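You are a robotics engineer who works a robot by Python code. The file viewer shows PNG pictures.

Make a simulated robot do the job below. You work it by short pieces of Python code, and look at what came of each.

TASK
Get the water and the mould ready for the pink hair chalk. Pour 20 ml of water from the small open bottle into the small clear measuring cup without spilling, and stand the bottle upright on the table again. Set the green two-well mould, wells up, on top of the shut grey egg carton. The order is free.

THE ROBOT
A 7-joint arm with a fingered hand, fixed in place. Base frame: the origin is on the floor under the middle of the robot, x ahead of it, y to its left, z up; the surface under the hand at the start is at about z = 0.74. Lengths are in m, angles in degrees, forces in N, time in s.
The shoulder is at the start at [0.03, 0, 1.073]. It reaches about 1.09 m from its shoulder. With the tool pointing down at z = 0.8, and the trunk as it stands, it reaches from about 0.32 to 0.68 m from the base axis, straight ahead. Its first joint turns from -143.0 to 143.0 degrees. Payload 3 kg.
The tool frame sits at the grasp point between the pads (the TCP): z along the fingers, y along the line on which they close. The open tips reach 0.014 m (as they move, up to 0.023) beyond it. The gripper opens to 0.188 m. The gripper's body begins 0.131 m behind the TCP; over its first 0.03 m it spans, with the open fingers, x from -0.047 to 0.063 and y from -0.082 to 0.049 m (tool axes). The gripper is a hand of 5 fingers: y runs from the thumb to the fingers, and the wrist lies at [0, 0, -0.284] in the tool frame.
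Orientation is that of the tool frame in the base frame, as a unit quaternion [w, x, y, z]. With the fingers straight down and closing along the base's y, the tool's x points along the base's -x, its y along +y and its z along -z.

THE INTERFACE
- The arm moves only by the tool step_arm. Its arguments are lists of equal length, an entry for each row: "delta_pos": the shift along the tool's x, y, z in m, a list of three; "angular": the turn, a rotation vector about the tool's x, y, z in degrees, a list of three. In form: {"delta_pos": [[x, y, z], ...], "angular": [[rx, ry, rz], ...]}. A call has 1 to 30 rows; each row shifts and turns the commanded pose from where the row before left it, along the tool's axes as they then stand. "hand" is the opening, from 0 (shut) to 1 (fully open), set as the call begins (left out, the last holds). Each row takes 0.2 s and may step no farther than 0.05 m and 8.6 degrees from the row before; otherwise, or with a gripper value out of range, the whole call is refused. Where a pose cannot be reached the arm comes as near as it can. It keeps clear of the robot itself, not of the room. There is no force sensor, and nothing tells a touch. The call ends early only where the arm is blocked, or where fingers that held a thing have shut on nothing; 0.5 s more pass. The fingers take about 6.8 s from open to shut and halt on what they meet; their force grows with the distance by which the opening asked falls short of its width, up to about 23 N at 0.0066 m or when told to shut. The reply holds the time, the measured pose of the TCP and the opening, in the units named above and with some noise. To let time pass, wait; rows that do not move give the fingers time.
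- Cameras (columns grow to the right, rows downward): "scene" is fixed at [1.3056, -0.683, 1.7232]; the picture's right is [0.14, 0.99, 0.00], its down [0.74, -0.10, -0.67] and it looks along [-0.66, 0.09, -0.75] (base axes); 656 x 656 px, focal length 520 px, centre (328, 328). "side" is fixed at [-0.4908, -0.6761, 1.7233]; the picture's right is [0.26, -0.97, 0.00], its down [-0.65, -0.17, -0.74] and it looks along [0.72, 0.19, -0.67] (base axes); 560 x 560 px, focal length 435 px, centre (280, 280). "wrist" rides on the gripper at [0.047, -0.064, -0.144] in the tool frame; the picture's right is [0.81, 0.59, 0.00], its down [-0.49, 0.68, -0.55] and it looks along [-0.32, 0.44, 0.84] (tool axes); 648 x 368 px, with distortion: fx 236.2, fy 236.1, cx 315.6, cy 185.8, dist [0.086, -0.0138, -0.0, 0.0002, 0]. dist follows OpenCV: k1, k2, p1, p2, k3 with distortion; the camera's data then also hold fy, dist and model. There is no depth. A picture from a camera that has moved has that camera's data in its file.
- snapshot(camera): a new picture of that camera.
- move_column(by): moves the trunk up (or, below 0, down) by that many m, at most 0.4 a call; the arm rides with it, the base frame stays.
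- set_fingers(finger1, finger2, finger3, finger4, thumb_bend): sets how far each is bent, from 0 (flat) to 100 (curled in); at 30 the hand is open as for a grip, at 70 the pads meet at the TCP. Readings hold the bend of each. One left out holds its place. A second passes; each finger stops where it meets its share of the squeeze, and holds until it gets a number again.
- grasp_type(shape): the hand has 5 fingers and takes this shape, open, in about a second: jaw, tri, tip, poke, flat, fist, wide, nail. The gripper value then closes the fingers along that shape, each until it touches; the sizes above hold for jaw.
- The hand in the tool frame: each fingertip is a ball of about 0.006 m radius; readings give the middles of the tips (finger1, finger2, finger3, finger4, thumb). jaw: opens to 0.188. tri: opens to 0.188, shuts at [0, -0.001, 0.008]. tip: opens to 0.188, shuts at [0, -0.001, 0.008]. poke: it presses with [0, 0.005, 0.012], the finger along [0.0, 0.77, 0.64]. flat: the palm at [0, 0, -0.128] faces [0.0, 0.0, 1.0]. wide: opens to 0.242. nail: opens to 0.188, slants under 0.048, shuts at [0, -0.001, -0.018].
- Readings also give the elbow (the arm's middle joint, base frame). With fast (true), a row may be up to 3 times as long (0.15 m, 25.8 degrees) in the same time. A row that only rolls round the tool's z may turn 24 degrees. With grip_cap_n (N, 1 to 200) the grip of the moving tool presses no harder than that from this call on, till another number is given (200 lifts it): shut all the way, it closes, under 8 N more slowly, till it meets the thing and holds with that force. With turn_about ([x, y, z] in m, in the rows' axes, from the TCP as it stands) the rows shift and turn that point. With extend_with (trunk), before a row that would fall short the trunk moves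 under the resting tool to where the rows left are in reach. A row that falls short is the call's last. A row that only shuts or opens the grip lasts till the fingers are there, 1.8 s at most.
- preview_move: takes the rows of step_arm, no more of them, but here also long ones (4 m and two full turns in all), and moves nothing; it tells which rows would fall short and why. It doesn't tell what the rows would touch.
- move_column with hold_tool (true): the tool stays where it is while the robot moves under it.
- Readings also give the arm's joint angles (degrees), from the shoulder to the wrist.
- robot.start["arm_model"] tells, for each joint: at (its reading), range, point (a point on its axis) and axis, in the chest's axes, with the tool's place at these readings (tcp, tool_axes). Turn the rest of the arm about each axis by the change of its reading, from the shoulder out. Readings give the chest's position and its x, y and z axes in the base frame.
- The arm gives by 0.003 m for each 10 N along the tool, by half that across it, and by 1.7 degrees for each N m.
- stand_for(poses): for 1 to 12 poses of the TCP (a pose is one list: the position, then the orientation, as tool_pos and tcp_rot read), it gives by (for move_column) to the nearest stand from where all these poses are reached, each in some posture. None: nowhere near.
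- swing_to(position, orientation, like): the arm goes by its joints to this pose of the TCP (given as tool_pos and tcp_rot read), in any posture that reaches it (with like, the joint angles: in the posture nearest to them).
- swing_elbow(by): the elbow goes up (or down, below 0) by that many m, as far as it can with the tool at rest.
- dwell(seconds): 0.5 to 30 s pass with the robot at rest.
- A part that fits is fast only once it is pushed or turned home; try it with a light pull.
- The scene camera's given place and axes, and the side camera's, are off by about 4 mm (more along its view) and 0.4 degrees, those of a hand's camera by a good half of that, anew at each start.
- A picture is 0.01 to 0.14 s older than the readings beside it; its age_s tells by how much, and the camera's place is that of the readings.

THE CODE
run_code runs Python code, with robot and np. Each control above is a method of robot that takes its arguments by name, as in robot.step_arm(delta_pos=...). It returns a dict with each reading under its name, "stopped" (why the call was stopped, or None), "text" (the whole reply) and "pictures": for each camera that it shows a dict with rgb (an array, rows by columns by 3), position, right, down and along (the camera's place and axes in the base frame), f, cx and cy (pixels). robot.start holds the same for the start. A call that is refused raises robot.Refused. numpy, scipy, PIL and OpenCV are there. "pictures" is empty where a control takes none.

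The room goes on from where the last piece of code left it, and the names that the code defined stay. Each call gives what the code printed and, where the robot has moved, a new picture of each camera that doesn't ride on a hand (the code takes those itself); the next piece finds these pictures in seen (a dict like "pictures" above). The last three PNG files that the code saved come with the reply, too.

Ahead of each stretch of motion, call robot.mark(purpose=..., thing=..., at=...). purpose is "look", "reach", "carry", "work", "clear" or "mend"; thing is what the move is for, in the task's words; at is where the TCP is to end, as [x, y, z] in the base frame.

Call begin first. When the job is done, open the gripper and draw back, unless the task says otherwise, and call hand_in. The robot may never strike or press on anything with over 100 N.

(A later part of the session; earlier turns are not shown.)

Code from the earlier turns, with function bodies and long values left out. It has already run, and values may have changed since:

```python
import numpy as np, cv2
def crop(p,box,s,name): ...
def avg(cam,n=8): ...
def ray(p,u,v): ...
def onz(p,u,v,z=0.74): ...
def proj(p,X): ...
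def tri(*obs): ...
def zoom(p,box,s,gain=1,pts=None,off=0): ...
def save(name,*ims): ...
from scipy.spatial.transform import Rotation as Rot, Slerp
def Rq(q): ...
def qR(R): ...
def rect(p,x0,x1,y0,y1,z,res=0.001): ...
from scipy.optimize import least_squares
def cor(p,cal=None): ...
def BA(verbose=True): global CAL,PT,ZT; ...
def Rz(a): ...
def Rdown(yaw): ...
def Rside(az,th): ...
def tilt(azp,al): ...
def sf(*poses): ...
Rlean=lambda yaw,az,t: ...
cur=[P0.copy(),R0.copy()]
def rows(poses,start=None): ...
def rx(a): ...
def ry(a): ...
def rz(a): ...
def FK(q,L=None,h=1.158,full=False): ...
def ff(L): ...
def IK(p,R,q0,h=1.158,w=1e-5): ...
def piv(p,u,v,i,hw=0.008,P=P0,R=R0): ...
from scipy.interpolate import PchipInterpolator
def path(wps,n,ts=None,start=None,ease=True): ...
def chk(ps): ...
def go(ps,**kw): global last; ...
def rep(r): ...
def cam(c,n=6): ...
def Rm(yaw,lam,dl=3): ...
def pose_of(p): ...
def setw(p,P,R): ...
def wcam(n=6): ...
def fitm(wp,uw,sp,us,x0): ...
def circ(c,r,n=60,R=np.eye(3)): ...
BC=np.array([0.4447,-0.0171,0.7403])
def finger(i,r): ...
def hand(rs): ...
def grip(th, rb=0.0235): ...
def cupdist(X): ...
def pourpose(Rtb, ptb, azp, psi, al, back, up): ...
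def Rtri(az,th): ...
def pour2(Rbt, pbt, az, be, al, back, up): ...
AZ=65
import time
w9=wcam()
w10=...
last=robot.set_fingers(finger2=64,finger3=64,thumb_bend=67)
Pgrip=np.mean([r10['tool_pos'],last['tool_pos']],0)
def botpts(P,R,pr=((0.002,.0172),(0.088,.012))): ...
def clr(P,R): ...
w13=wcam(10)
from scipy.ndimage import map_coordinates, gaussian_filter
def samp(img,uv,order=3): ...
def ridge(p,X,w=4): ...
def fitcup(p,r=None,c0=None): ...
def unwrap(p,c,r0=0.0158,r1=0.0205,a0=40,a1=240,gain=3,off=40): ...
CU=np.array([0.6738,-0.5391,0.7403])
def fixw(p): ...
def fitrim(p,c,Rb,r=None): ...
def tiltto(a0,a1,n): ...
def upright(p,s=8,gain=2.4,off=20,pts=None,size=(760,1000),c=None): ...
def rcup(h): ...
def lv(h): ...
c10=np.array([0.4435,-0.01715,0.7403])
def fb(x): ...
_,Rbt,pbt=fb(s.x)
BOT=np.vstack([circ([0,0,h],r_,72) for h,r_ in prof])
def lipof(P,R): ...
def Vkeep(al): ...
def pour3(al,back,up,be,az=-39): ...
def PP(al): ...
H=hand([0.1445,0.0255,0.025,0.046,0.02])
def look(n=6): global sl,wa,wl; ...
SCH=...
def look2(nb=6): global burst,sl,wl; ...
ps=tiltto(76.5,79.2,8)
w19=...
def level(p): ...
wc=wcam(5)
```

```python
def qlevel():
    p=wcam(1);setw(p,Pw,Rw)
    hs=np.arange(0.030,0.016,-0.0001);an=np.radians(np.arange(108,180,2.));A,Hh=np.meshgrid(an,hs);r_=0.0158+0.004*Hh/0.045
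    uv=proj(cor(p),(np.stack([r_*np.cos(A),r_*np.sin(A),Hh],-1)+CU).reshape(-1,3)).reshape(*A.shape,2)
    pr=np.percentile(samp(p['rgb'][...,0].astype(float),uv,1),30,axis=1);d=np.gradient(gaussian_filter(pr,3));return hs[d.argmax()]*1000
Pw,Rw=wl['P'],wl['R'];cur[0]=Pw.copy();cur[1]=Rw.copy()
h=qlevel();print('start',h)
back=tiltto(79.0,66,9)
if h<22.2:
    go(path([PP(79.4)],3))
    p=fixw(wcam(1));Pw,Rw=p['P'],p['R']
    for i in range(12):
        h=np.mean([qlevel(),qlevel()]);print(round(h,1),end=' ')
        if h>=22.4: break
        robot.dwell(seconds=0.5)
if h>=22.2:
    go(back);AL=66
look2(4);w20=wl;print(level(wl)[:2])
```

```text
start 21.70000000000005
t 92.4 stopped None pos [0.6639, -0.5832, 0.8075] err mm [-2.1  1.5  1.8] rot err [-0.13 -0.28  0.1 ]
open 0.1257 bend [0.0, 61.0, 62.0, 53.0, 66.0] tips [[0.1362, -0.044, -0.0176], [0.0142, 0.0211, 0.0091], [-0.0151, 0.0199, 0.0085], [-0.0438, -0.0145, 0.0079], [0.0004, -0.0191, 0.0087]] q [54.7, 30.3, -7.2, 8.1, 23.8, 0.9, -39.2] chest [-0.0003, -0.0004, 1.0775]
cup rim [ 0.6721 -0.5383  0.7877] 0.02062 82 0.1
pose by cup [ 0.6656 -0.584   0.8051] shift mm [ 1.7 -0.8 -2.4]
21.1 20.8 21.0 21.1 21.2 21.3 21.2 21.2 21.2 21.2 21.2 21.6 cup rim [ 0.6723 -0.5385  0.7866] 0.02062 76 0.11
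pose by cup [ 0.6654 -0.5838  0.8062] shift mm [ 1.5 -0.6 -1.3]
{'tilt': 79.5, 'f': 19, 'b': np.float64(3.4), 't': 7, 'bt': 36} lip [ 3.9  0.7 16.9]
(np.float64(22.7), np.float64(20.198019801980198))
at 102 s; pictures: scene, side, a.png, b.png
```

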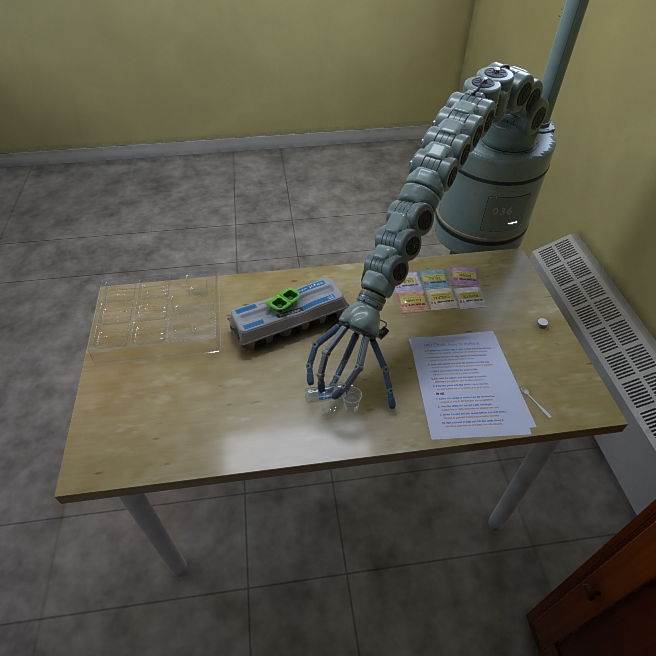

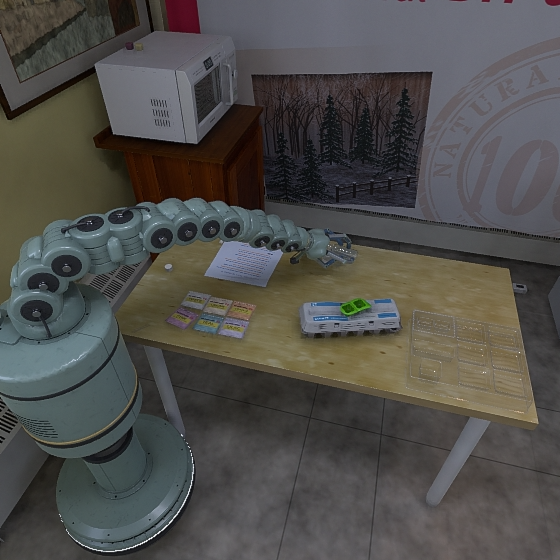

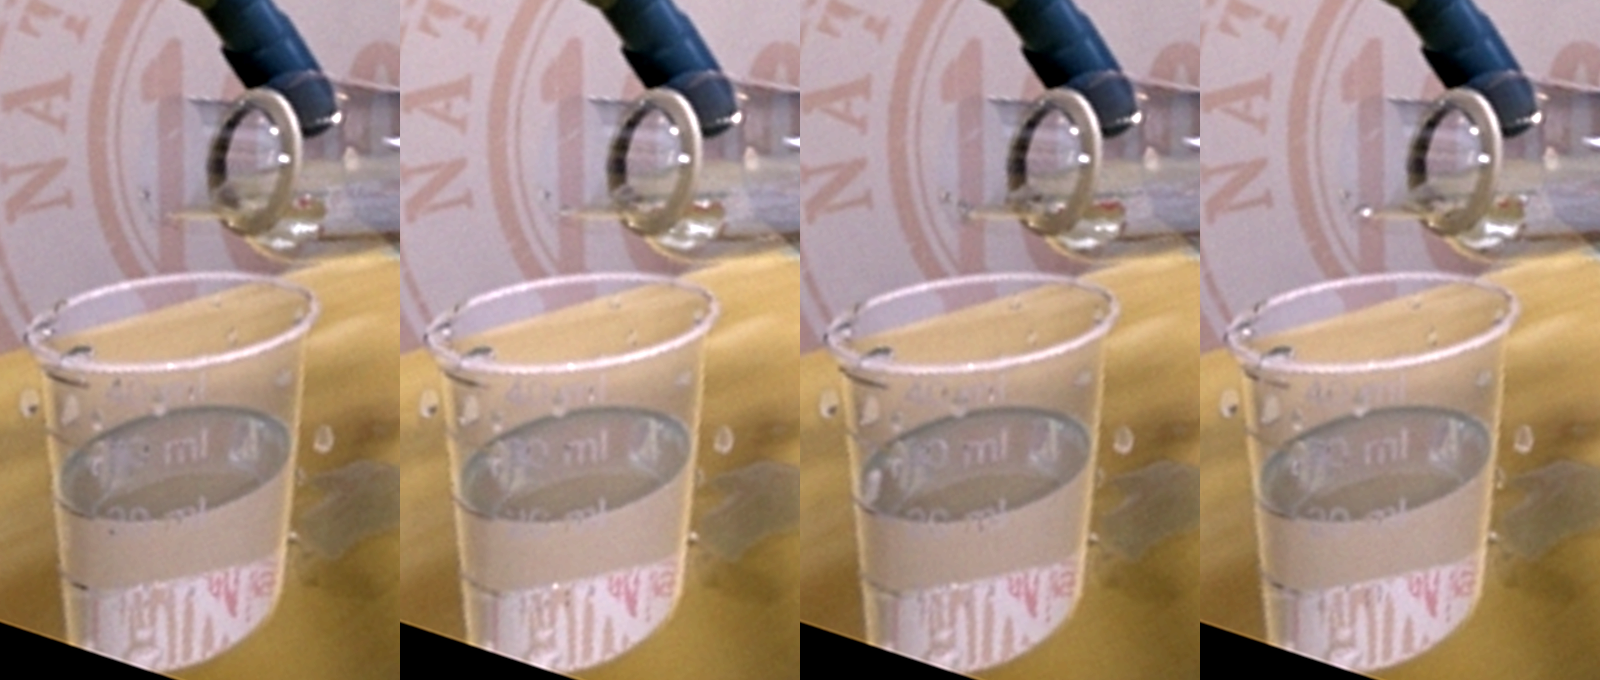

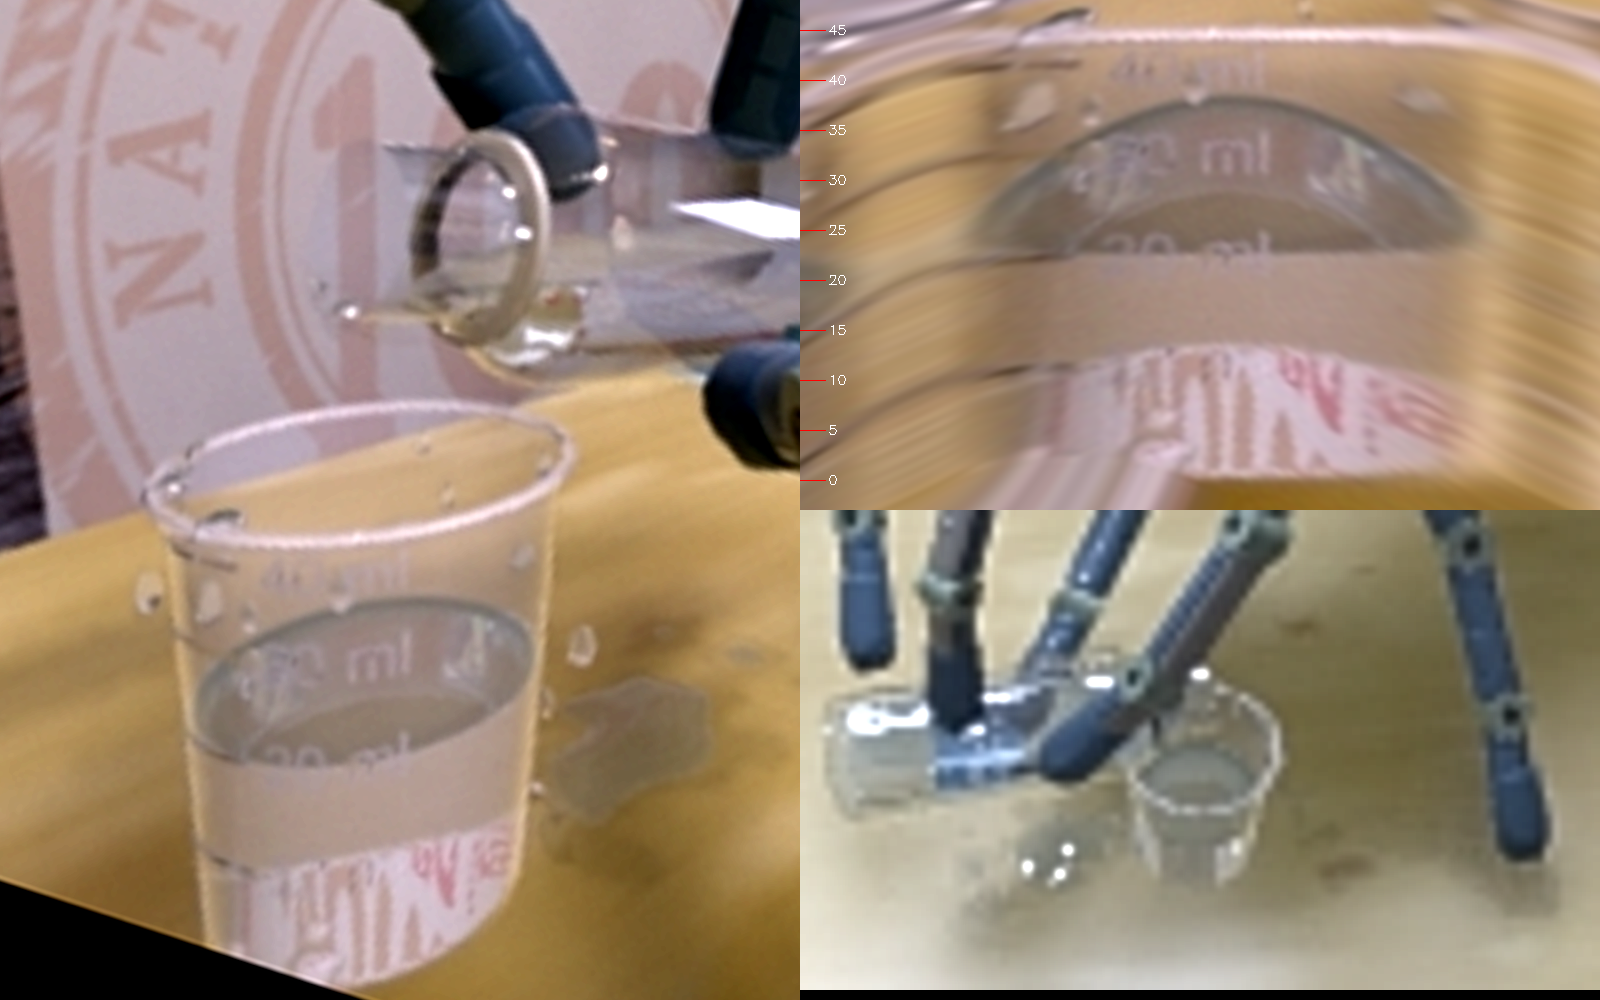

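```python
w19c=wc
wc=wcam(8);setw(wc,wl['P'],wl['R']);fixw(wc)
def far(p):
    hs=np.arange(0.030,0.016,-0.0001);C=p['position']-CU;a0=np.degrees(np.arctan2(C[1],C[0]))+180
    an=np.radians(np.arange(a0-40,a0+40,2.));A,Hh=np.meshgrid(an,hs);r_=rcup(Hh)
    uv=proj(cor(p),(np.stack([r_*np.cos(A),r_*np.sin(A),Hh],-1)+CU).reshape(-1,3)).reshape(*A.shape,2)
    pr=np.median(samp(p['rgb'][...,0].astype(float),uv,1),axis=1);d=np.gradient(gaussian_filter(pr,3));return round(hs[d.argmin()]*1000,1)
for p in (w19,w19c,w20,wc): print(round(level(p)[0],1),far(p))
c=CU+[0,0,0.026]
save('b.png',upright(w19c,8,2.5,25,None,(780,900),c),upright(wc,8,2.5,25,None,(780,900),c))
```

```text
cup rim [ 0.6738 -0.5391  0.7853] 0.02062 76 0.1
pose by cup [ 0.6654 -0.5838  0.8062] shift mm [-0.  0.  0.]
19.9 29.1
21.1 29.0
22.7 29.6
22.7 22.2
at 102 s; pictures: b.png
```

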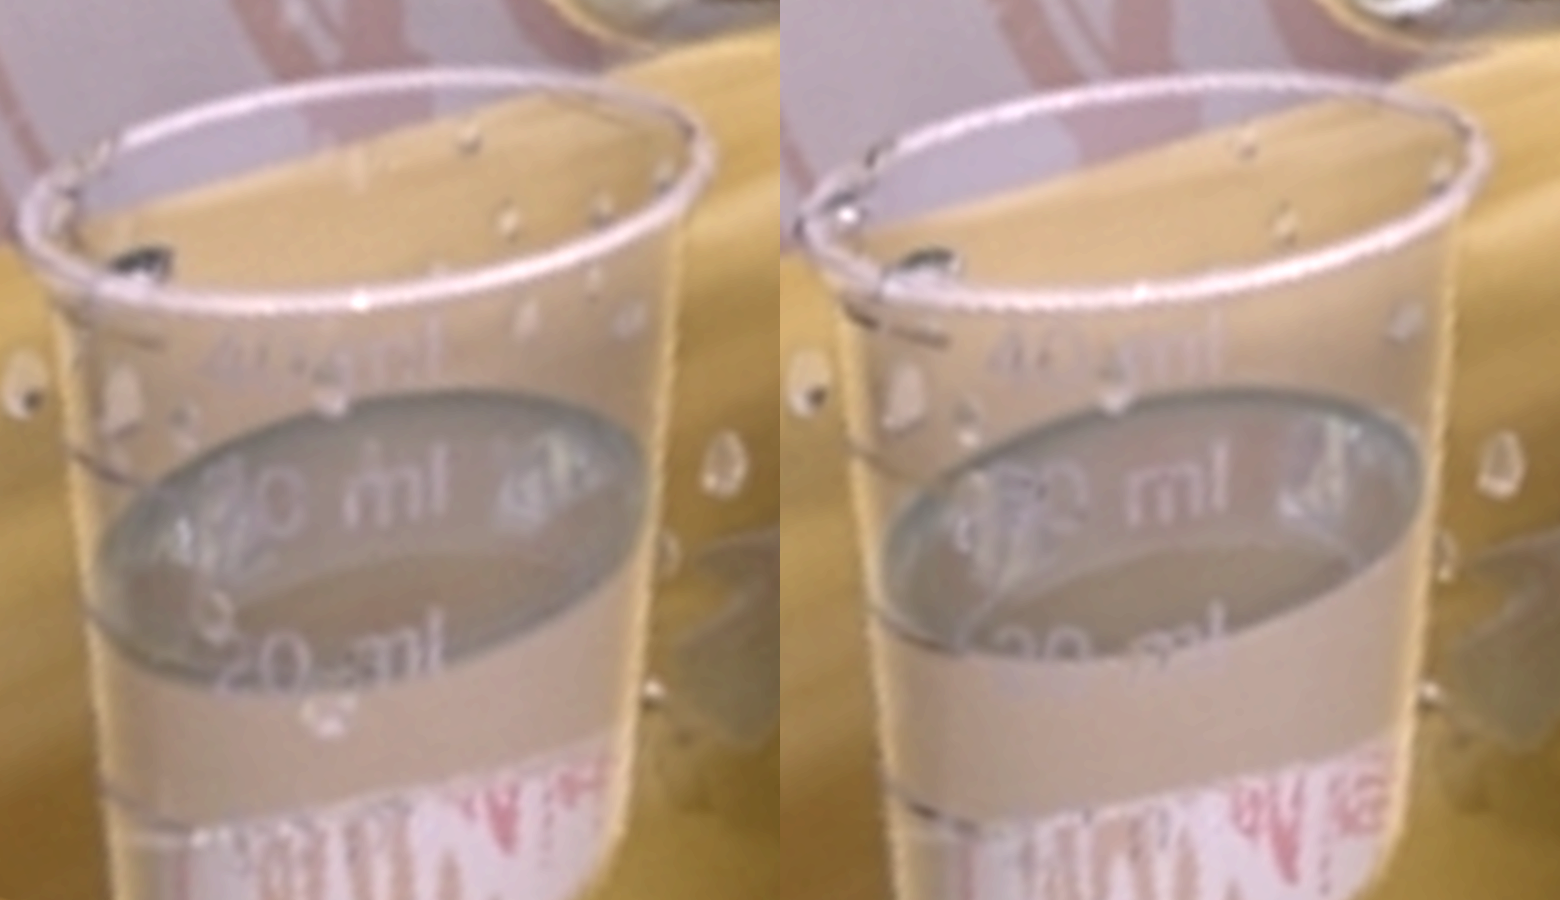

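```python
cur[0]=wl['P'].copy();cur[1]=wl['R'].copy()
ps=path([pour3(72,-.004,.024,36.5),pour3(60,-.003,.036,37),pour3(45,.006,.058,37),pour3(28,.018,.085,37),pour3(10,.03,.11,37)],22)
for p in ps[::2]: print(clr(*p))
if chk(ps) and min(clr(*p)['f'] for p in ps)>=4 and min(clr(*p)['b'] for p in ps)>=2.5:
    robot.mark(purpose='work',thing='small open bottle',at=ps[-1][0].round(4).tolist())
    go(ps)
    w21=fixw(wcam(6));sc21=cam('scene');sd21=cam('side')
    print(level(w21)[:2])
    bp=botpts(w21['P'],w21['R'],((0.002,.017),(0.0875,.01135),(0.102,.0093)))
    save('a.png',zoom(cor(w21),(170,30,410,220),5,2.0,bp,20))
    save('b.png',zoom(cor(sc21),(305,320,395,430),8,1.6,bp),zoom(cor(sd21),(300,205,370,290),10,1.8,bp))
```

```text
{'tilt': 78.6, 'f': 18, 'b': np.float64(3.8), 't': 9, 'bt': 35}
{'tilt': 75.5, 'f': 17, 'b': np.float64(5.1), 't': 18, 'bt': 33}
{'tilt': 70.6, 'f': 14, 'b': np.float64(6.8), 't': 30, 'bt': 30}
{'tilt': 64.1, 'f': 10, 'b': np.float64(8.8), 't': 32, 'bt': 26}
{'tilt': 56.4, 'f': 7, 'b': np.float64(12.4), 't': 35, 'bt': 23}
{'tilt': 47.9, 'f': 7, 'b': np.float64(19.3), 't': 37, 'bt': 26}
{'tilt': 39.0, 'f': 14, 'b': np.float64(25.0), 't': 40, 'bt': 30}
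{'tilt': 30.3, 'f': 25, 'b': np.float64(27.9), 't': 46, 'bt': 36}
{'tilt': 22.4, 'f': 35, 'b': np.float64(27.3), 't': 51, 'bt': 43}
{'tilt': 15.9, 'f': 34, 'b': np.float64(23.9), 't': 57, 'bt': 49}
{'tilt': 11.4, 'f': 33, 'b': np.float64(20.7), 't': 61, 'bt': 54}
max step 0.0046 5.8
every row is in reach
fingertips at the last pose, as now bent (base frame): [[0.727, -0.551, 0.96], [0.638, -0.595, 0.861], [0.621, -0.589, 0.838], [0.62, -0.554, 0.81], [0.649, -0.559, 0.842]]
t 107.0 stopped None pos [0.6344, -0.5702, 0.851] err mm [-1.5 -0.8  0.6] rot err [-0.33  0.14 -0.25]
open 0.1257 bend [0.0, 61.0, 62.0, 53.0, 66.0] tips [[0.1362, -0.044, -0.0176], [0.0142, 0.0211, 0.0091], [-0.0151, 0.0199, 0.0085], [-0.0438, -0.0145, 0.0079], [0.0004, -0.0191, 0.0087]] q [66.5, 26.0, -16.2, 11.8, 73.6, 0.0, 11.1] chest [-0.0, -0.0002, 1.0775]
cup rim [ 0.6729 -0.538   0.786 ] 0.02062 50 0.05
pose by cup [ 0.6353 -0.5713  0.8503] shift mm [ 0.9 -1.1 -0.7]
(np.float64(29.099999999999998), np.float64(26.53465346534653))
at 107 s; pictures: scene, side, a.png, b.png
```

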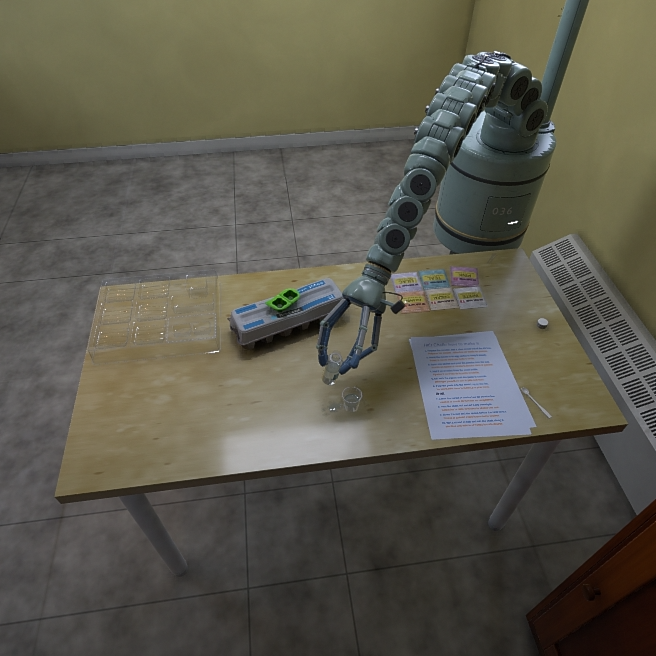

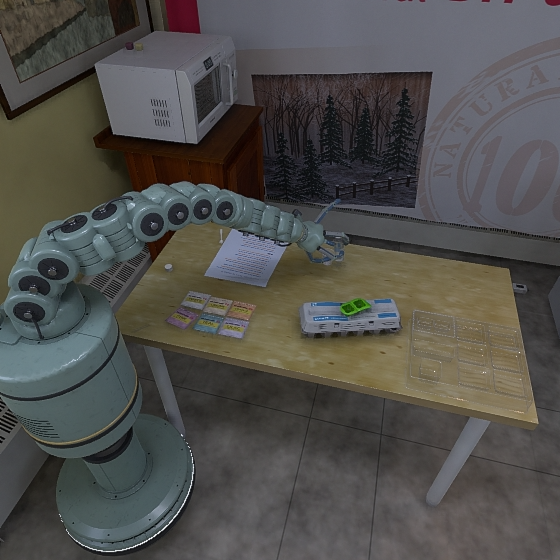

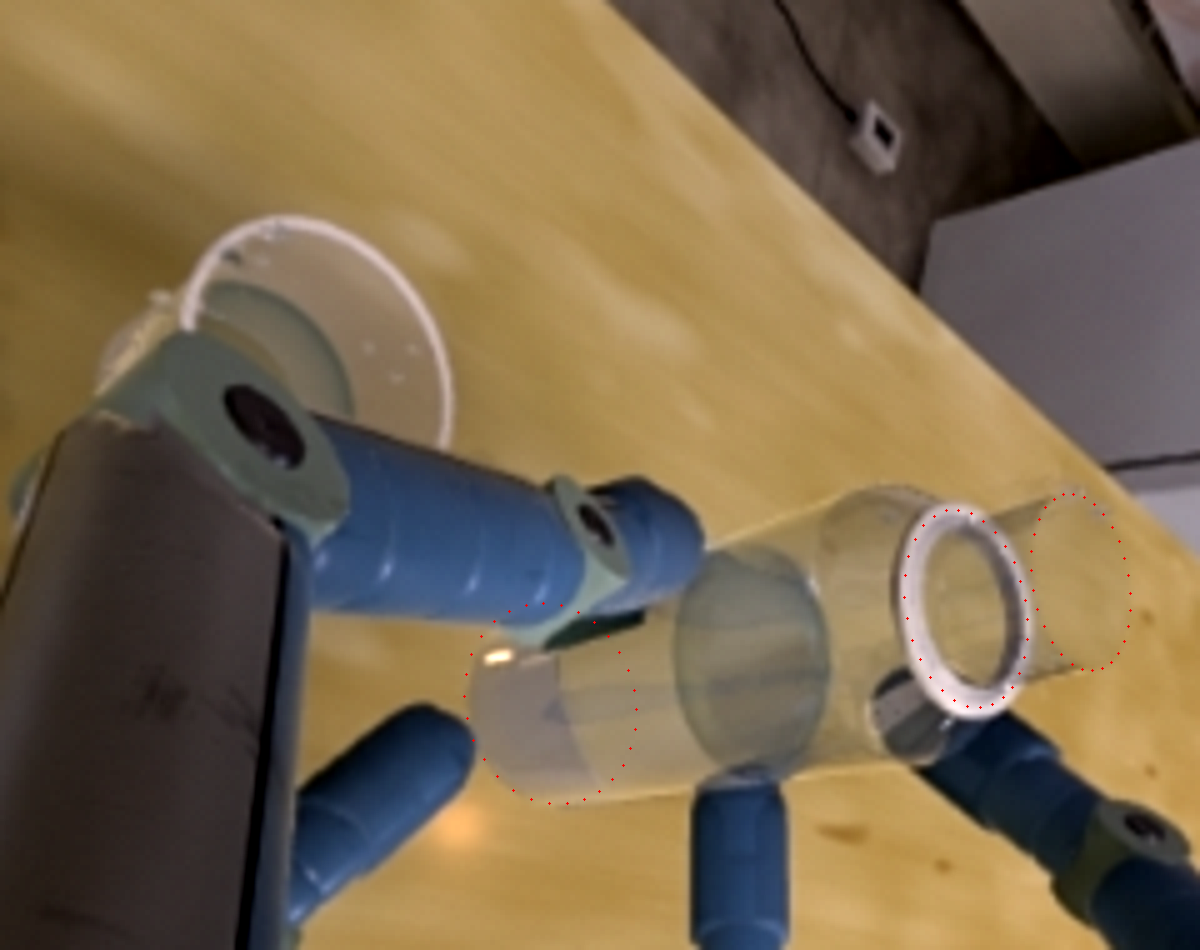

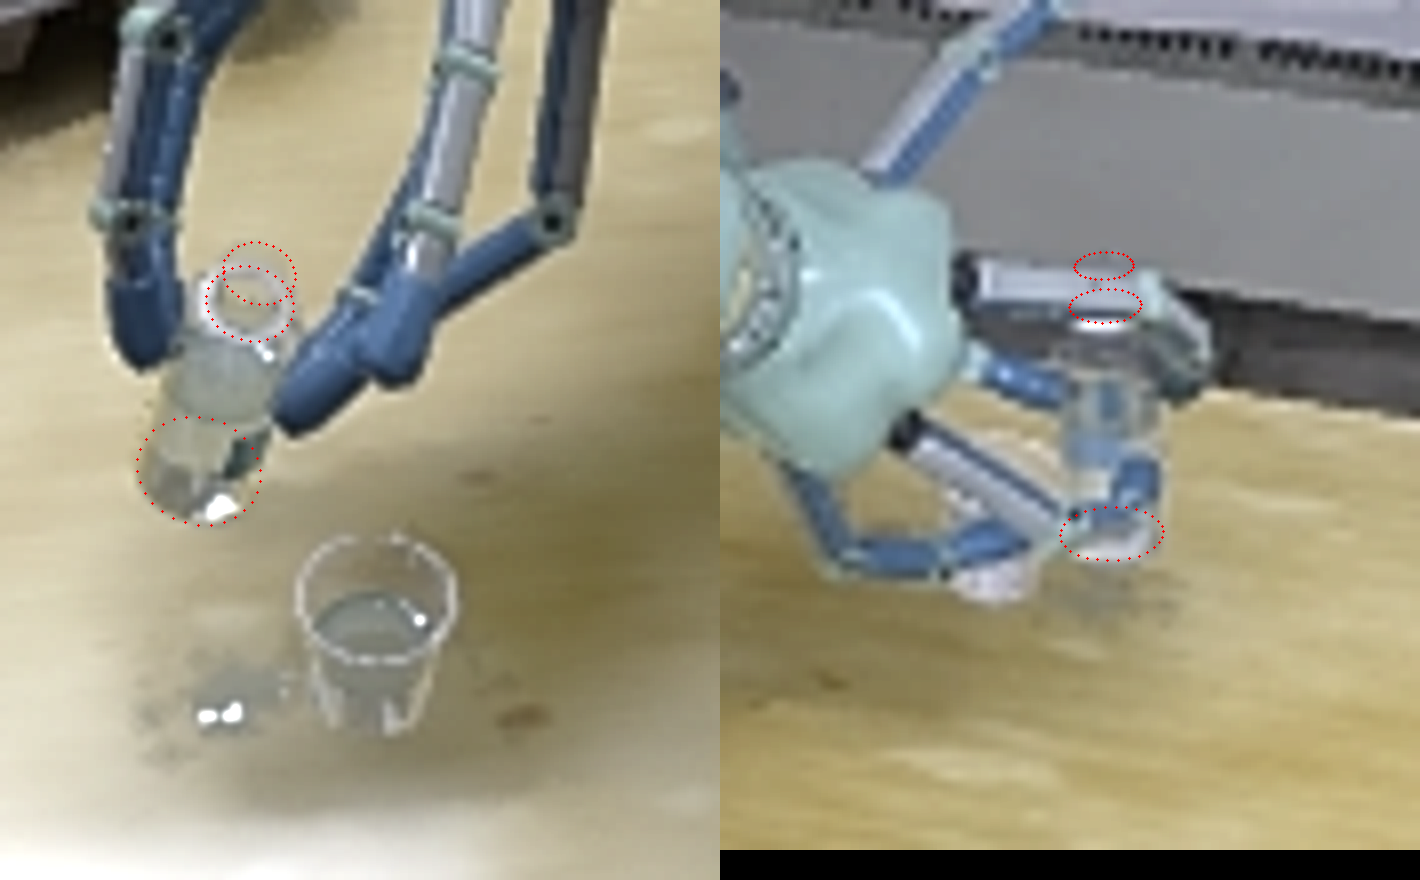

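```python
P,R=w21['P'],w21['R']
def blev(h): return circ(P+R@(pbt+Rbt@[0,0,h]),0.0158,50)
hb=min(np.arange(0.04,0.06,0.0002),key=lambda h:np.linalg.norm(proj(cor(w21),blev(h)).mean(0)-[170+752/5,30+661/5]));print('bottle level',hb,'ml out',(0.074-hb)*np.pi*0.0161**2*1e6)
save('a.png',zoom(cor(w21),(180,60,360,200),5,2.0,np.vstack([lv(0.0225),blev(hb)]),20),zoom(cor(sc21),(332,378,372,418),14,2.2,lv(0.0225),30))
cur[0]=w21['P'].copy();cur[1]=w21['R'].copy()
Rup=lambda az:Rz(az)@Rbt.T
Rf=Rup(AZ);Pf=BC-Rf@pbt;print(Pf,Pgrip,clr(Pf,Rf))
ps=path([([0.612,-0.535,0.875],Rup(-31)),([0.57,-0.38,0.885],Rup(-4)),([0.49,-0.14,0.865],Rup(42)),(Pf+[0,0,0.02],Rf)],30,ts=[0,0.16,0.42,0.74,1])
q=np.array(last['joint angles'])
for i,(p,R_) in enumerate(ps):
    q,e=IK(p,R_,q,1.078);X=H[:,:3]@R_.T+p
    if i%3==2: print(i,p.round(3),clr(p,R_),q.round(),round(e,4),'cap',round((np.linalg.norm(X-PT['cap'],axis=1)-H[:,3]).min(),3))
chk(ps)
```

```text
bottle level 0.05139999999999993 ml out 18.403908437256483
[ 0.44128789 -0.02322532  0.79495621] [ 0.4402  -0.02315  0.7948 ] {'tilt': 0.0, 'f': 413, 'b': np.float64(531.1), 't': 8, 'bt': 2}
2 [ 0.628 -0.564  0.86 ] {'tilt': 5.9, 'f': 43, 'b': np.float64(25.5), 't': 72, 'bt': 65} [ 75.  26. -21.  11.  77.   1.  13.] 0.0 cap 0.445
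5 [ 0.616 -0.543  0.873] {'tilt': 0.6, 'f': 60, 'b': np.float64(36.9), 't': 86, 'bt': 80} [ 89.  25. -30.  11.  85.   2.  16.] 0.0 cap 0.447
8 [ 0.6   -0.498  0.88 ] {'tilt': 0.4, 'f': 93, 'b': np.float64(56.5), 't': 93, 'bt': 87} [ 94.  20. -36.  14. 129.   6. -17.] 0.0 cap 0.418
11 [ 0.58  -0.417  0.884] {'tilt': 0.1, 'f': 141, 'b': np.float64(119.2), 't': 98, 'bt': 91} [ 87.  16. -36.  20. 140.  16. -31.] 0.0 cap 0.356
14 [ 0.552 -0.321  0.883] {'tilt': 0.0, 'f': 217, 'b': np.float64(212.5), 't': 96, 'bt': 90} [ 83.  14. -36.  24. 136.  23. -42.] 0.0 cap 0.282
17 [ 0.516 -0.213  0.875] {'tilt': 0.0, 'f': 301, 'b': np.float64(325.3), 't': 88, 'bt': 82} [ 80.  14. -36.  25. 126.  28. -53.] 0.0 cap 0.197
20 [ 0.486 -0.13   0.863] {'tilt': 0.0, 'f': 359, 'b': np.float64(414.1), 't': 76, 'bt': 70} [ 76.  14. -36.  26. 118.  30. -62.] 0.0 cap 0.13
23 [ 0.464 -0.075  0.846] {'tilt': 0.0, 'f': 402, 'b': np.float64(473.4), 't': 59, 'bt': 53} [ 73.  15. -36.  26. 113.  30. -68.] 0.0 cap 0.093
26 [ 0.449 -0.04   0.827] {'tilt': 0.0, 'f': 422, 'b': np.float64(511.8), 't': 40, 'bt': 34} [ 70.  16. -36.  25. 110.  30. -72.] 0.0 cap 0.066
29 [ 0.441 -0.023  0.815] {'tilt': 0.0, 'f': 421, 'b': np.float64(531.1), 't': 28, 'bt': 22} [ 69.  17. -36.  25. 108.  29. -73.] 0.0 cap 0.056
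max step 0.0387 7.07
every row is in reach
fingertips at the last pose, as now bent (base frame): [[0.426, 0.055, 0.939], [0.466, -0.016, 0.825], [0.458, -0.031, 0.801], [0.42, -0.033, 0.778], [0.426, -0.007, 0.813]]
at 107 s; pictures: scene, side, a.png
```

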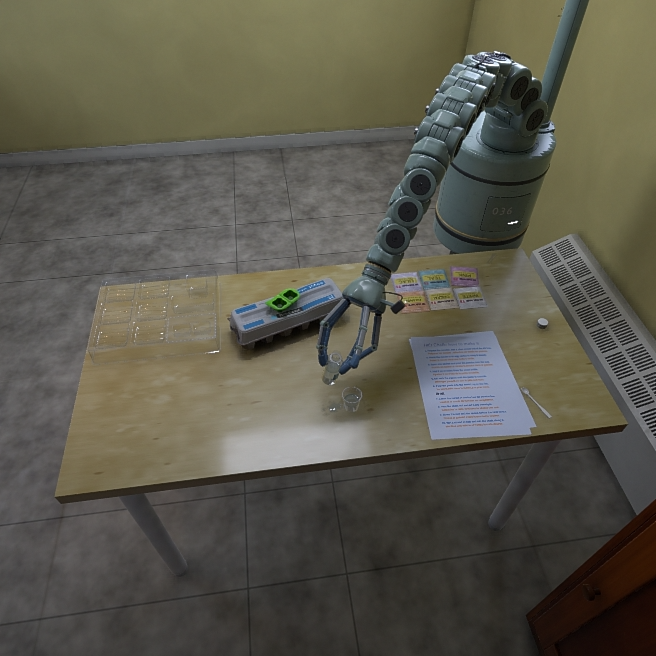

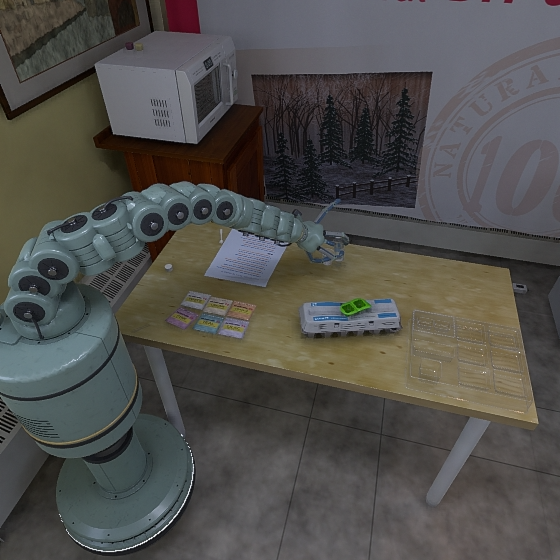

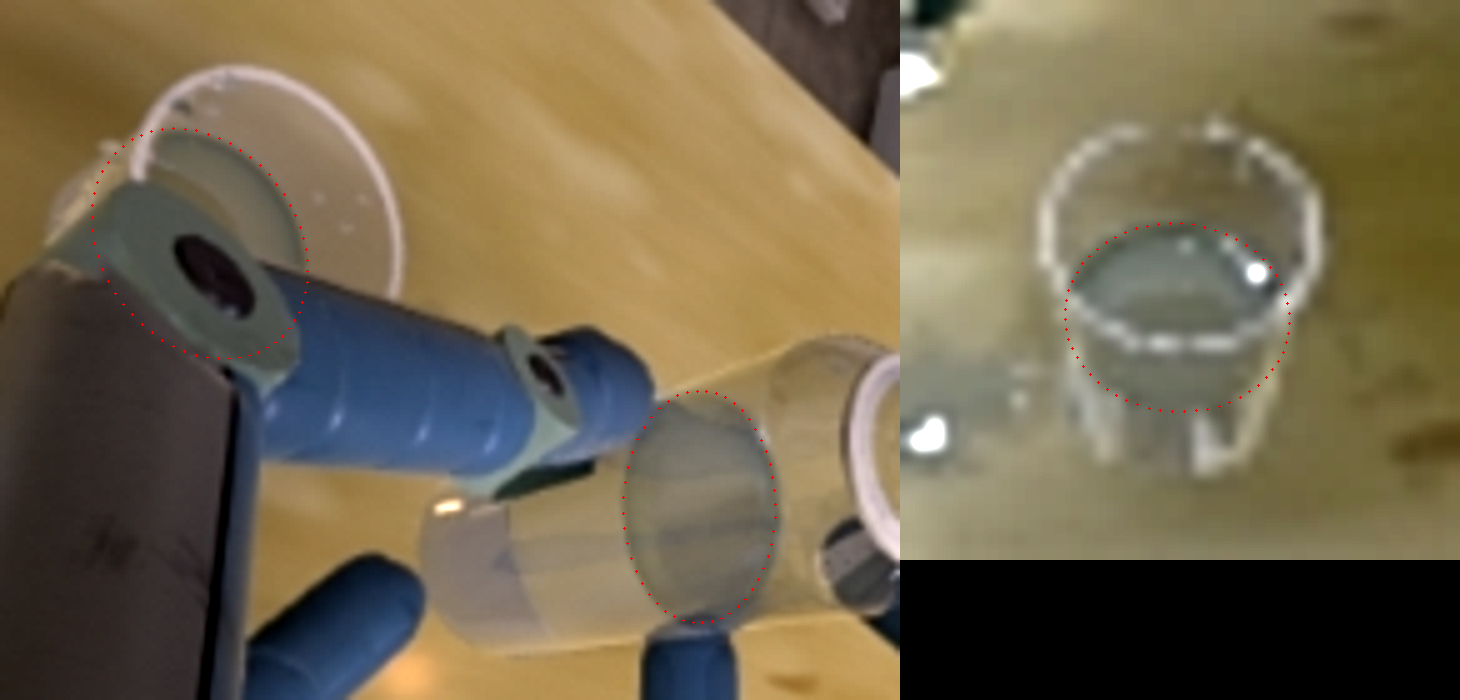

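```python
psback=ps
def fitsurf(p,base,u,h0,r0,sel):
    pc=cor(p);img=gaussian_filter(p['rgb'][...,0].astype(float)-0.5*p['rgb'][...,2],0.5);x=np.array([h0,r0])
    for it in range(3):
        X=circ(base+u*x[0],x[1],72);uv=proj(pc,X);t=np.roll(uv,-1,0)-np.roll(uv,1,0);n=np.c_[t[:,1],-t[:,0]];n/=np.linalg.norm(n,axis=1)[:,None];n*=np.sign(((uv-uv.mean(0))*n).sum(1))[:,None]
        s=np.arange(-2.5,2.51,.1);v=np.gradient(samp(img,uv[:,None]+n[:,None]*s[None,:,None]),axis=1);k=v.argmax(1);q=uv+n*s[k][:,None];ok=(k>1)&(k<len(s)-2)&sel(uv)
        f=least_squares(lambda y:((proj(pc,circ(base+u*y[0],y[1],72))-q)*n).sum(1)[ok],x,x_scale=.001,loss='cauchy',f_scale=.4);x=f.x
    print(x.round(5),ok.sum(),np.median(np.abs(f.fun)).round(2));return circ(base+u*x[0],x[1],50)
al_=lambda uv:np.ones(len(uv),bool)
A=fitsurf(w10,c10,np.array([0,0,1.]),0.074,0.0158,al_)
B=fitsurf(w21,P+R@pbt,(R@Rbt)[:,2],0.051,0.0158,al_)
C=fitsurf(w13,w13['P']+w13['R']@pbt,(w13['R']@Rbt)[:,2],0.074,0.016,al_)
fitsurf(w9,np.array([0.44583,-0.01598,0.7403]),np.array([0,0,1.]),0.074,0.0158,al_)
save('a.png',zoom(cor(w10),(290,115,390,195),8,2.2,np.vstack([A,circ(c10+[0,0,.045],.017,40)]),20),zoom(cor(w21),(290,115,390,195),8,2.2,np.vstack([B,botpts(P,R,((0.068,.017),))]),20))
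```

```text
[0.07339 0.01618] 64 0.2
[0.05162 0.01608] 64 0.37
[0.07387 0.01647] 62 0.3
[0.07331 0.01635] 58 0.2
at 107 s; pictures: a.png
```

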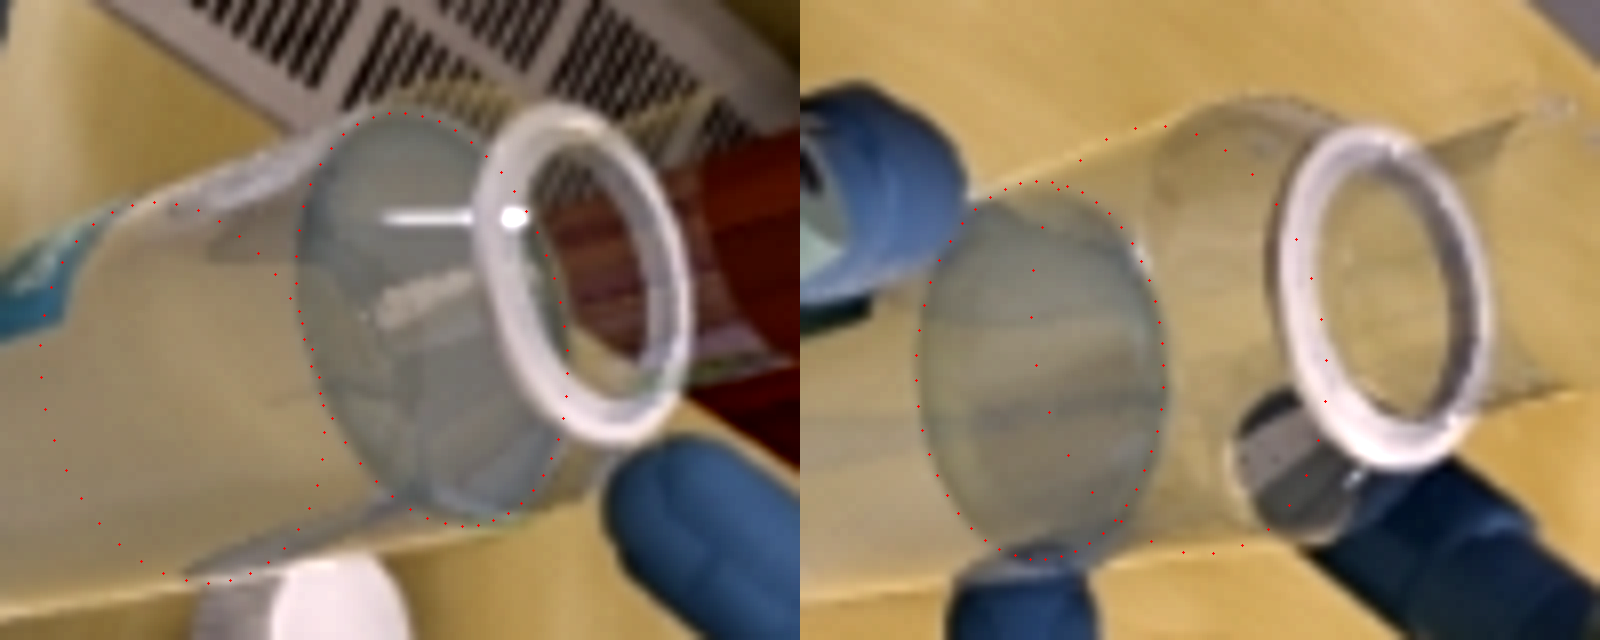

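```python
robot.mark(purpose='carry',thing='small open bottle',at=Pf.round(4).tolist())
go(psback)
w22=wcam();sc22=cam('scene');sd22=cam('side')
bp=np.vstack([botpts(w22['P'],w22['R'],((0.002,.017),(0.0875,.01135))),circ(PT['cap'],0.012,20)])
save('a.png',zoom(cor(w22),(220,90,420,220),6,2.0,bp,20))
save('b.png',zoom(cor(sc22),(495,250,570,335),10,1.8,bp),zoom(cor(sd22),(135,235,200,300),10,1.8,bp))
```

```text
t 113.6 stopped None pos [0.4402, -0.0226, 0.8186] err mm [-1.1  0.6  3.6] rot err [0.5  0.07 0.17]
open 0.1257 bend [0.0, 61.0, 62.0, 53.0, 66.0] tips [[0.1362, -0.044, -0.0176], [0.0142, 0.0211, 0.0091], [-0.0151, 0.0199, 0.0085], [-0.0438, -0.0145, 0.0079], [0.0004, -0.0191, 0.0087]] q [63.6, 18.0, -28.6, 26.1, 99.4, 27.5, -77.0] chest [-0.0002, 0.0001, 1.079]
at 114 s; pictures: scene, side, a.png, b.png
```

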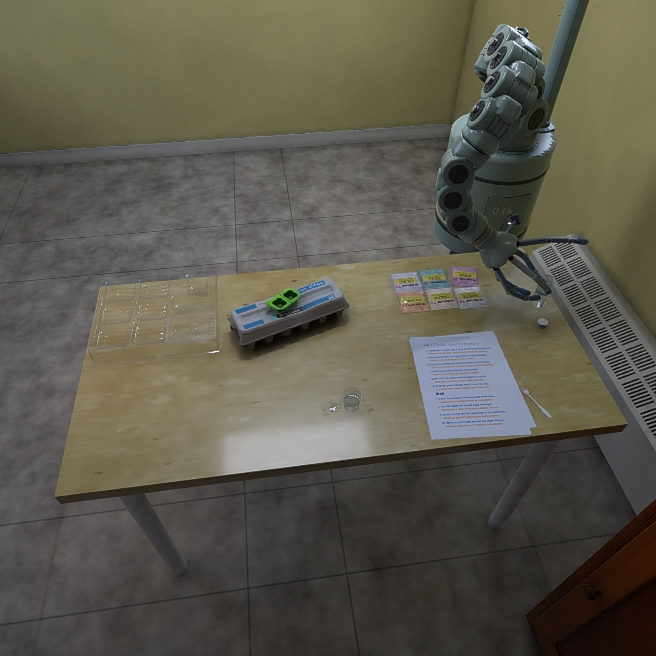

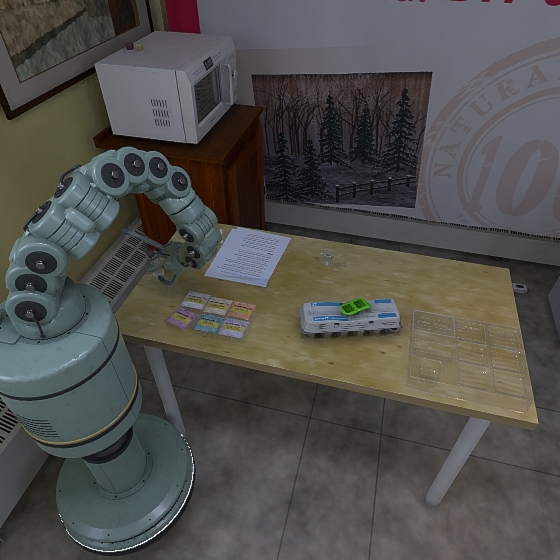

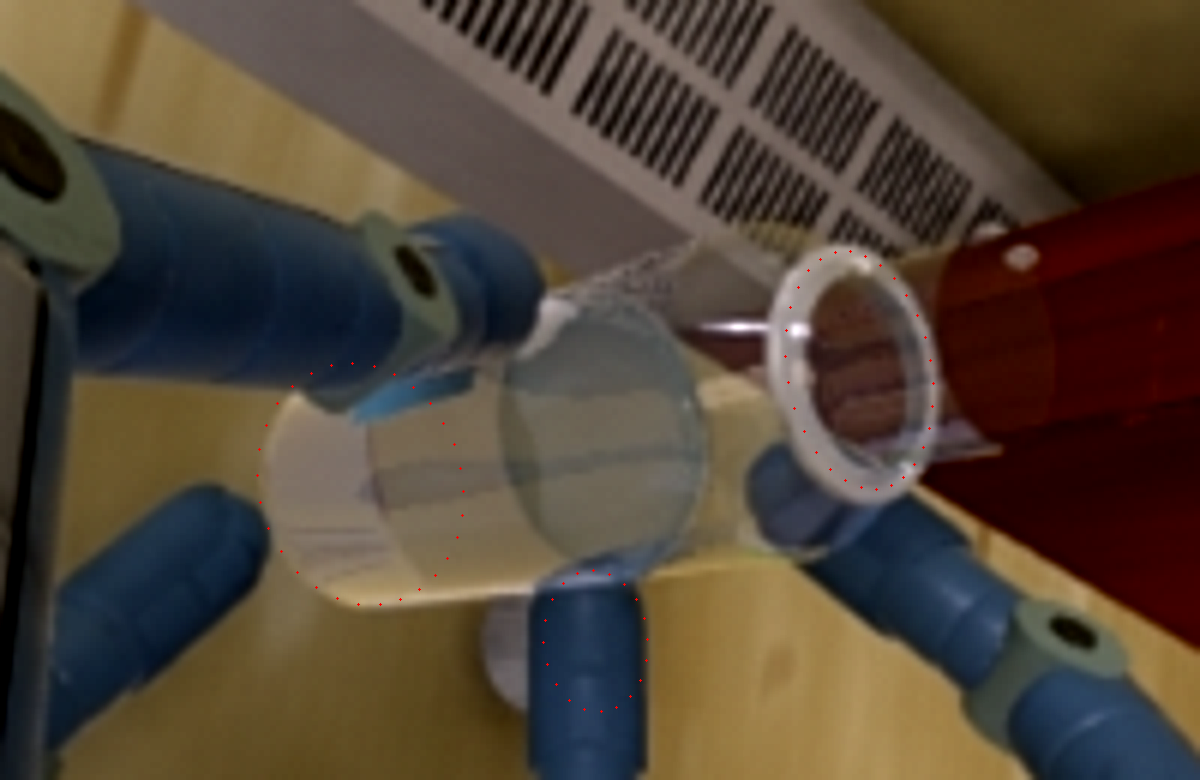

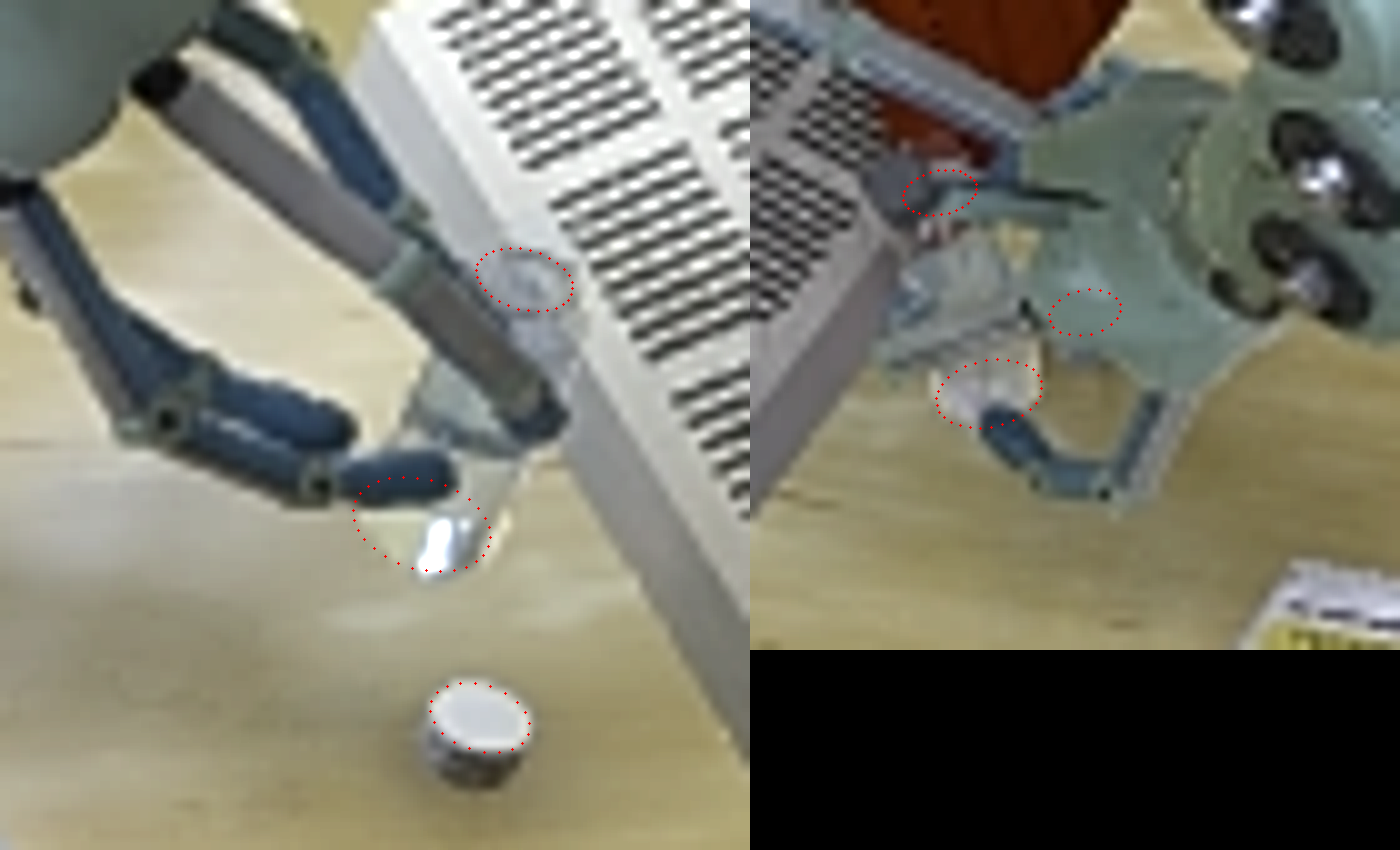

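```python
def relpose(pa,pb):
    ca_=cor(pa); vv,uu=np.mgrid[4:364:2,4:644:2];uv=np.c_[uu.ravel(),vv.ravel()]+.5
    K=np.array([[pa['f'],0,pa['cx']],[0,pa['fy'],pa['cy']],[0,0,1]]);xy=cv2.undistortPoints(uv[:,None].astype(float),K,np.array(pa['dist']))[:,0]
    d=xy[:,:1]*ca_['right']+xy[:,1:]*ca_['down']+ca_['along'];X=ca_['position']+d*((0.7405-ca_['position'][2])/d[:,2:])
    ok=(d[:,2]<0)&(X[:,0]>0.25)&(X[:,0]<0.8)&(X[:,1]<0.052)
    m=np.zeros((368,648),np.uint8);pc=dict(pa);setw(pc,np.zeros(3),np.eye(3));pc=cor(pc)
    for Hh in (H[:150],hand([0.1445,.042,.042,.046,.039])[:150],np.c_[BOT[::20]@Rbt.T+pbt,np.full(len(BOT[::20]),.002)]):
        for h_ in Hh:
            z=(h_[:3]-pc['position'])@pc['along']
            if z>0.02: q=proj(pc,h_[:3])[0];cv2.circle(m,(int(q[0]),int(q[1])),int(236*(h_[3]*1.35+.003)/z),1,-1)
    ok&=(samp(m,uv,0)==0)&(samp(m,proj(cor(pb),X),0)==0);ub=proj(cor(pb),X);ok&=(ub>6).all(1)&(ub<[642,362]).all(1);X=X[ok];uv=proj(ca_,X)
    x=np.zeros(6)
    for sg in (2.5,1.2):
        A,B=[gaussian_filter(np.log(p['rgb'].mean(2)+10),sg)-gaussian_filter(np.log(p['rgb'].mean(2)+10),sg*2.5) for p in (pa,pb)];a=samp(A,uv,1)
        def f(x):
            q=dict(pb);setw(q,pb['P']+x[:3]/1000,Rot.from_rotvec(np.radians(x[3:])).as_matrix()@pb['R']);return np.r_[samp(B,proj(cor(q),X),1)-a,x[3:]*0.02]
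        s=least_squares(f,x,loss='soft_l1',f_scale=.01,diff_step=None);x=s.x;print(x.round(2),len(X),s.fun.std()/a.std())
    return x
x=relpose(w10,w22)
Pt=w22['P']+x[:3]/1000;Rt=Rot.from_rotvec(np.radians(x[3:])).as_matrix()@w22['R'];print(Pt,Pt+Rt@pbt,clr(Pt,Rt))
```

```text
[-1.71  1.44 -3.5  -0.52 -0.7  -0.02] 9435 0.5740747497698455
[-1.02  1.46 -1.74 -0.24 -0.38 -0.14] 9435 0.45195170808053003
[ 0.43918109 -0.02114033  0.8168596 ] [ 0.44289367 -0.01477139  0.76225084] {'tilt': 0.4, 'f': 424, 'b': np.float64(533.9), 't': 30, 'bt': 24}
at 114 s; pictures: none, as the robot has not moved
```

```python
cur[0]=Pt.copy();cur[1]=Rt.copy()
tg=cur[0]-[0,0,0.0225]
robot.mark(purpose='carry',thing='small open bottle',at=tg.round(4).tolist())
go(path([(tg,cur[1])],6))
w23=wcam();x=relpose(w10,w23);zb=(w23['P']+x[:3]/1000+w23['R']@pbt)[2];print('base z',zb)
save('a.png',zoom(w22,(240,100,410,220),4,2.0),zoom(w23,(240,100,410,220),4,2.0))
if zb<0.7415:
    robot.mark(purpose='clear',thing='small open bottle',at=tg.round(4).tolist())
    last=robot.set_fingers(finger2=54,finger3=54,thumb_bend=56);rep(last)
    w24=wcam()
    save('a.png',zoom(w23,(240,100,410,220),4,2.0),zoom(w24,(240,100,410,220),4,2.0))
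    save('b.png',zoom(cam('scene'),(495,250,570,335),10,1.8))
```

```text
t 115.2 stopped None pos [0.4396, -0.0225, 0.7966] err mm [ 0.4 -1.4  2.2] rot err [0.38 0.35 0.16]
open 0.1257 bend [0.0, 61.0, 62.0, 53.0, 66.0] tips [[0.1362, -0.044, -0.0176], [0.0142, 0.0211, 0.0091], [-0.0151, 0.0199, 0.0085], [-0.0438, -0.0145, 0.0079], [0.0004, -0.0191, 0.0087]] q [64.9, 19.7, -28.2, 25.4, 98.8, 26.2, -78.3] chest [-0.0003, 0.0002, 1.079]
[-0.07  0.6   1.74  1.44  0.1  -0.27] 11061 0.544826967689659
[ 0.24  2.1   0.88  0.37  0.39 -0.33] 11061 0.5665747050790846
base z 0.7428949105549417
at 115 s; pictures: scene, side, a.png
```

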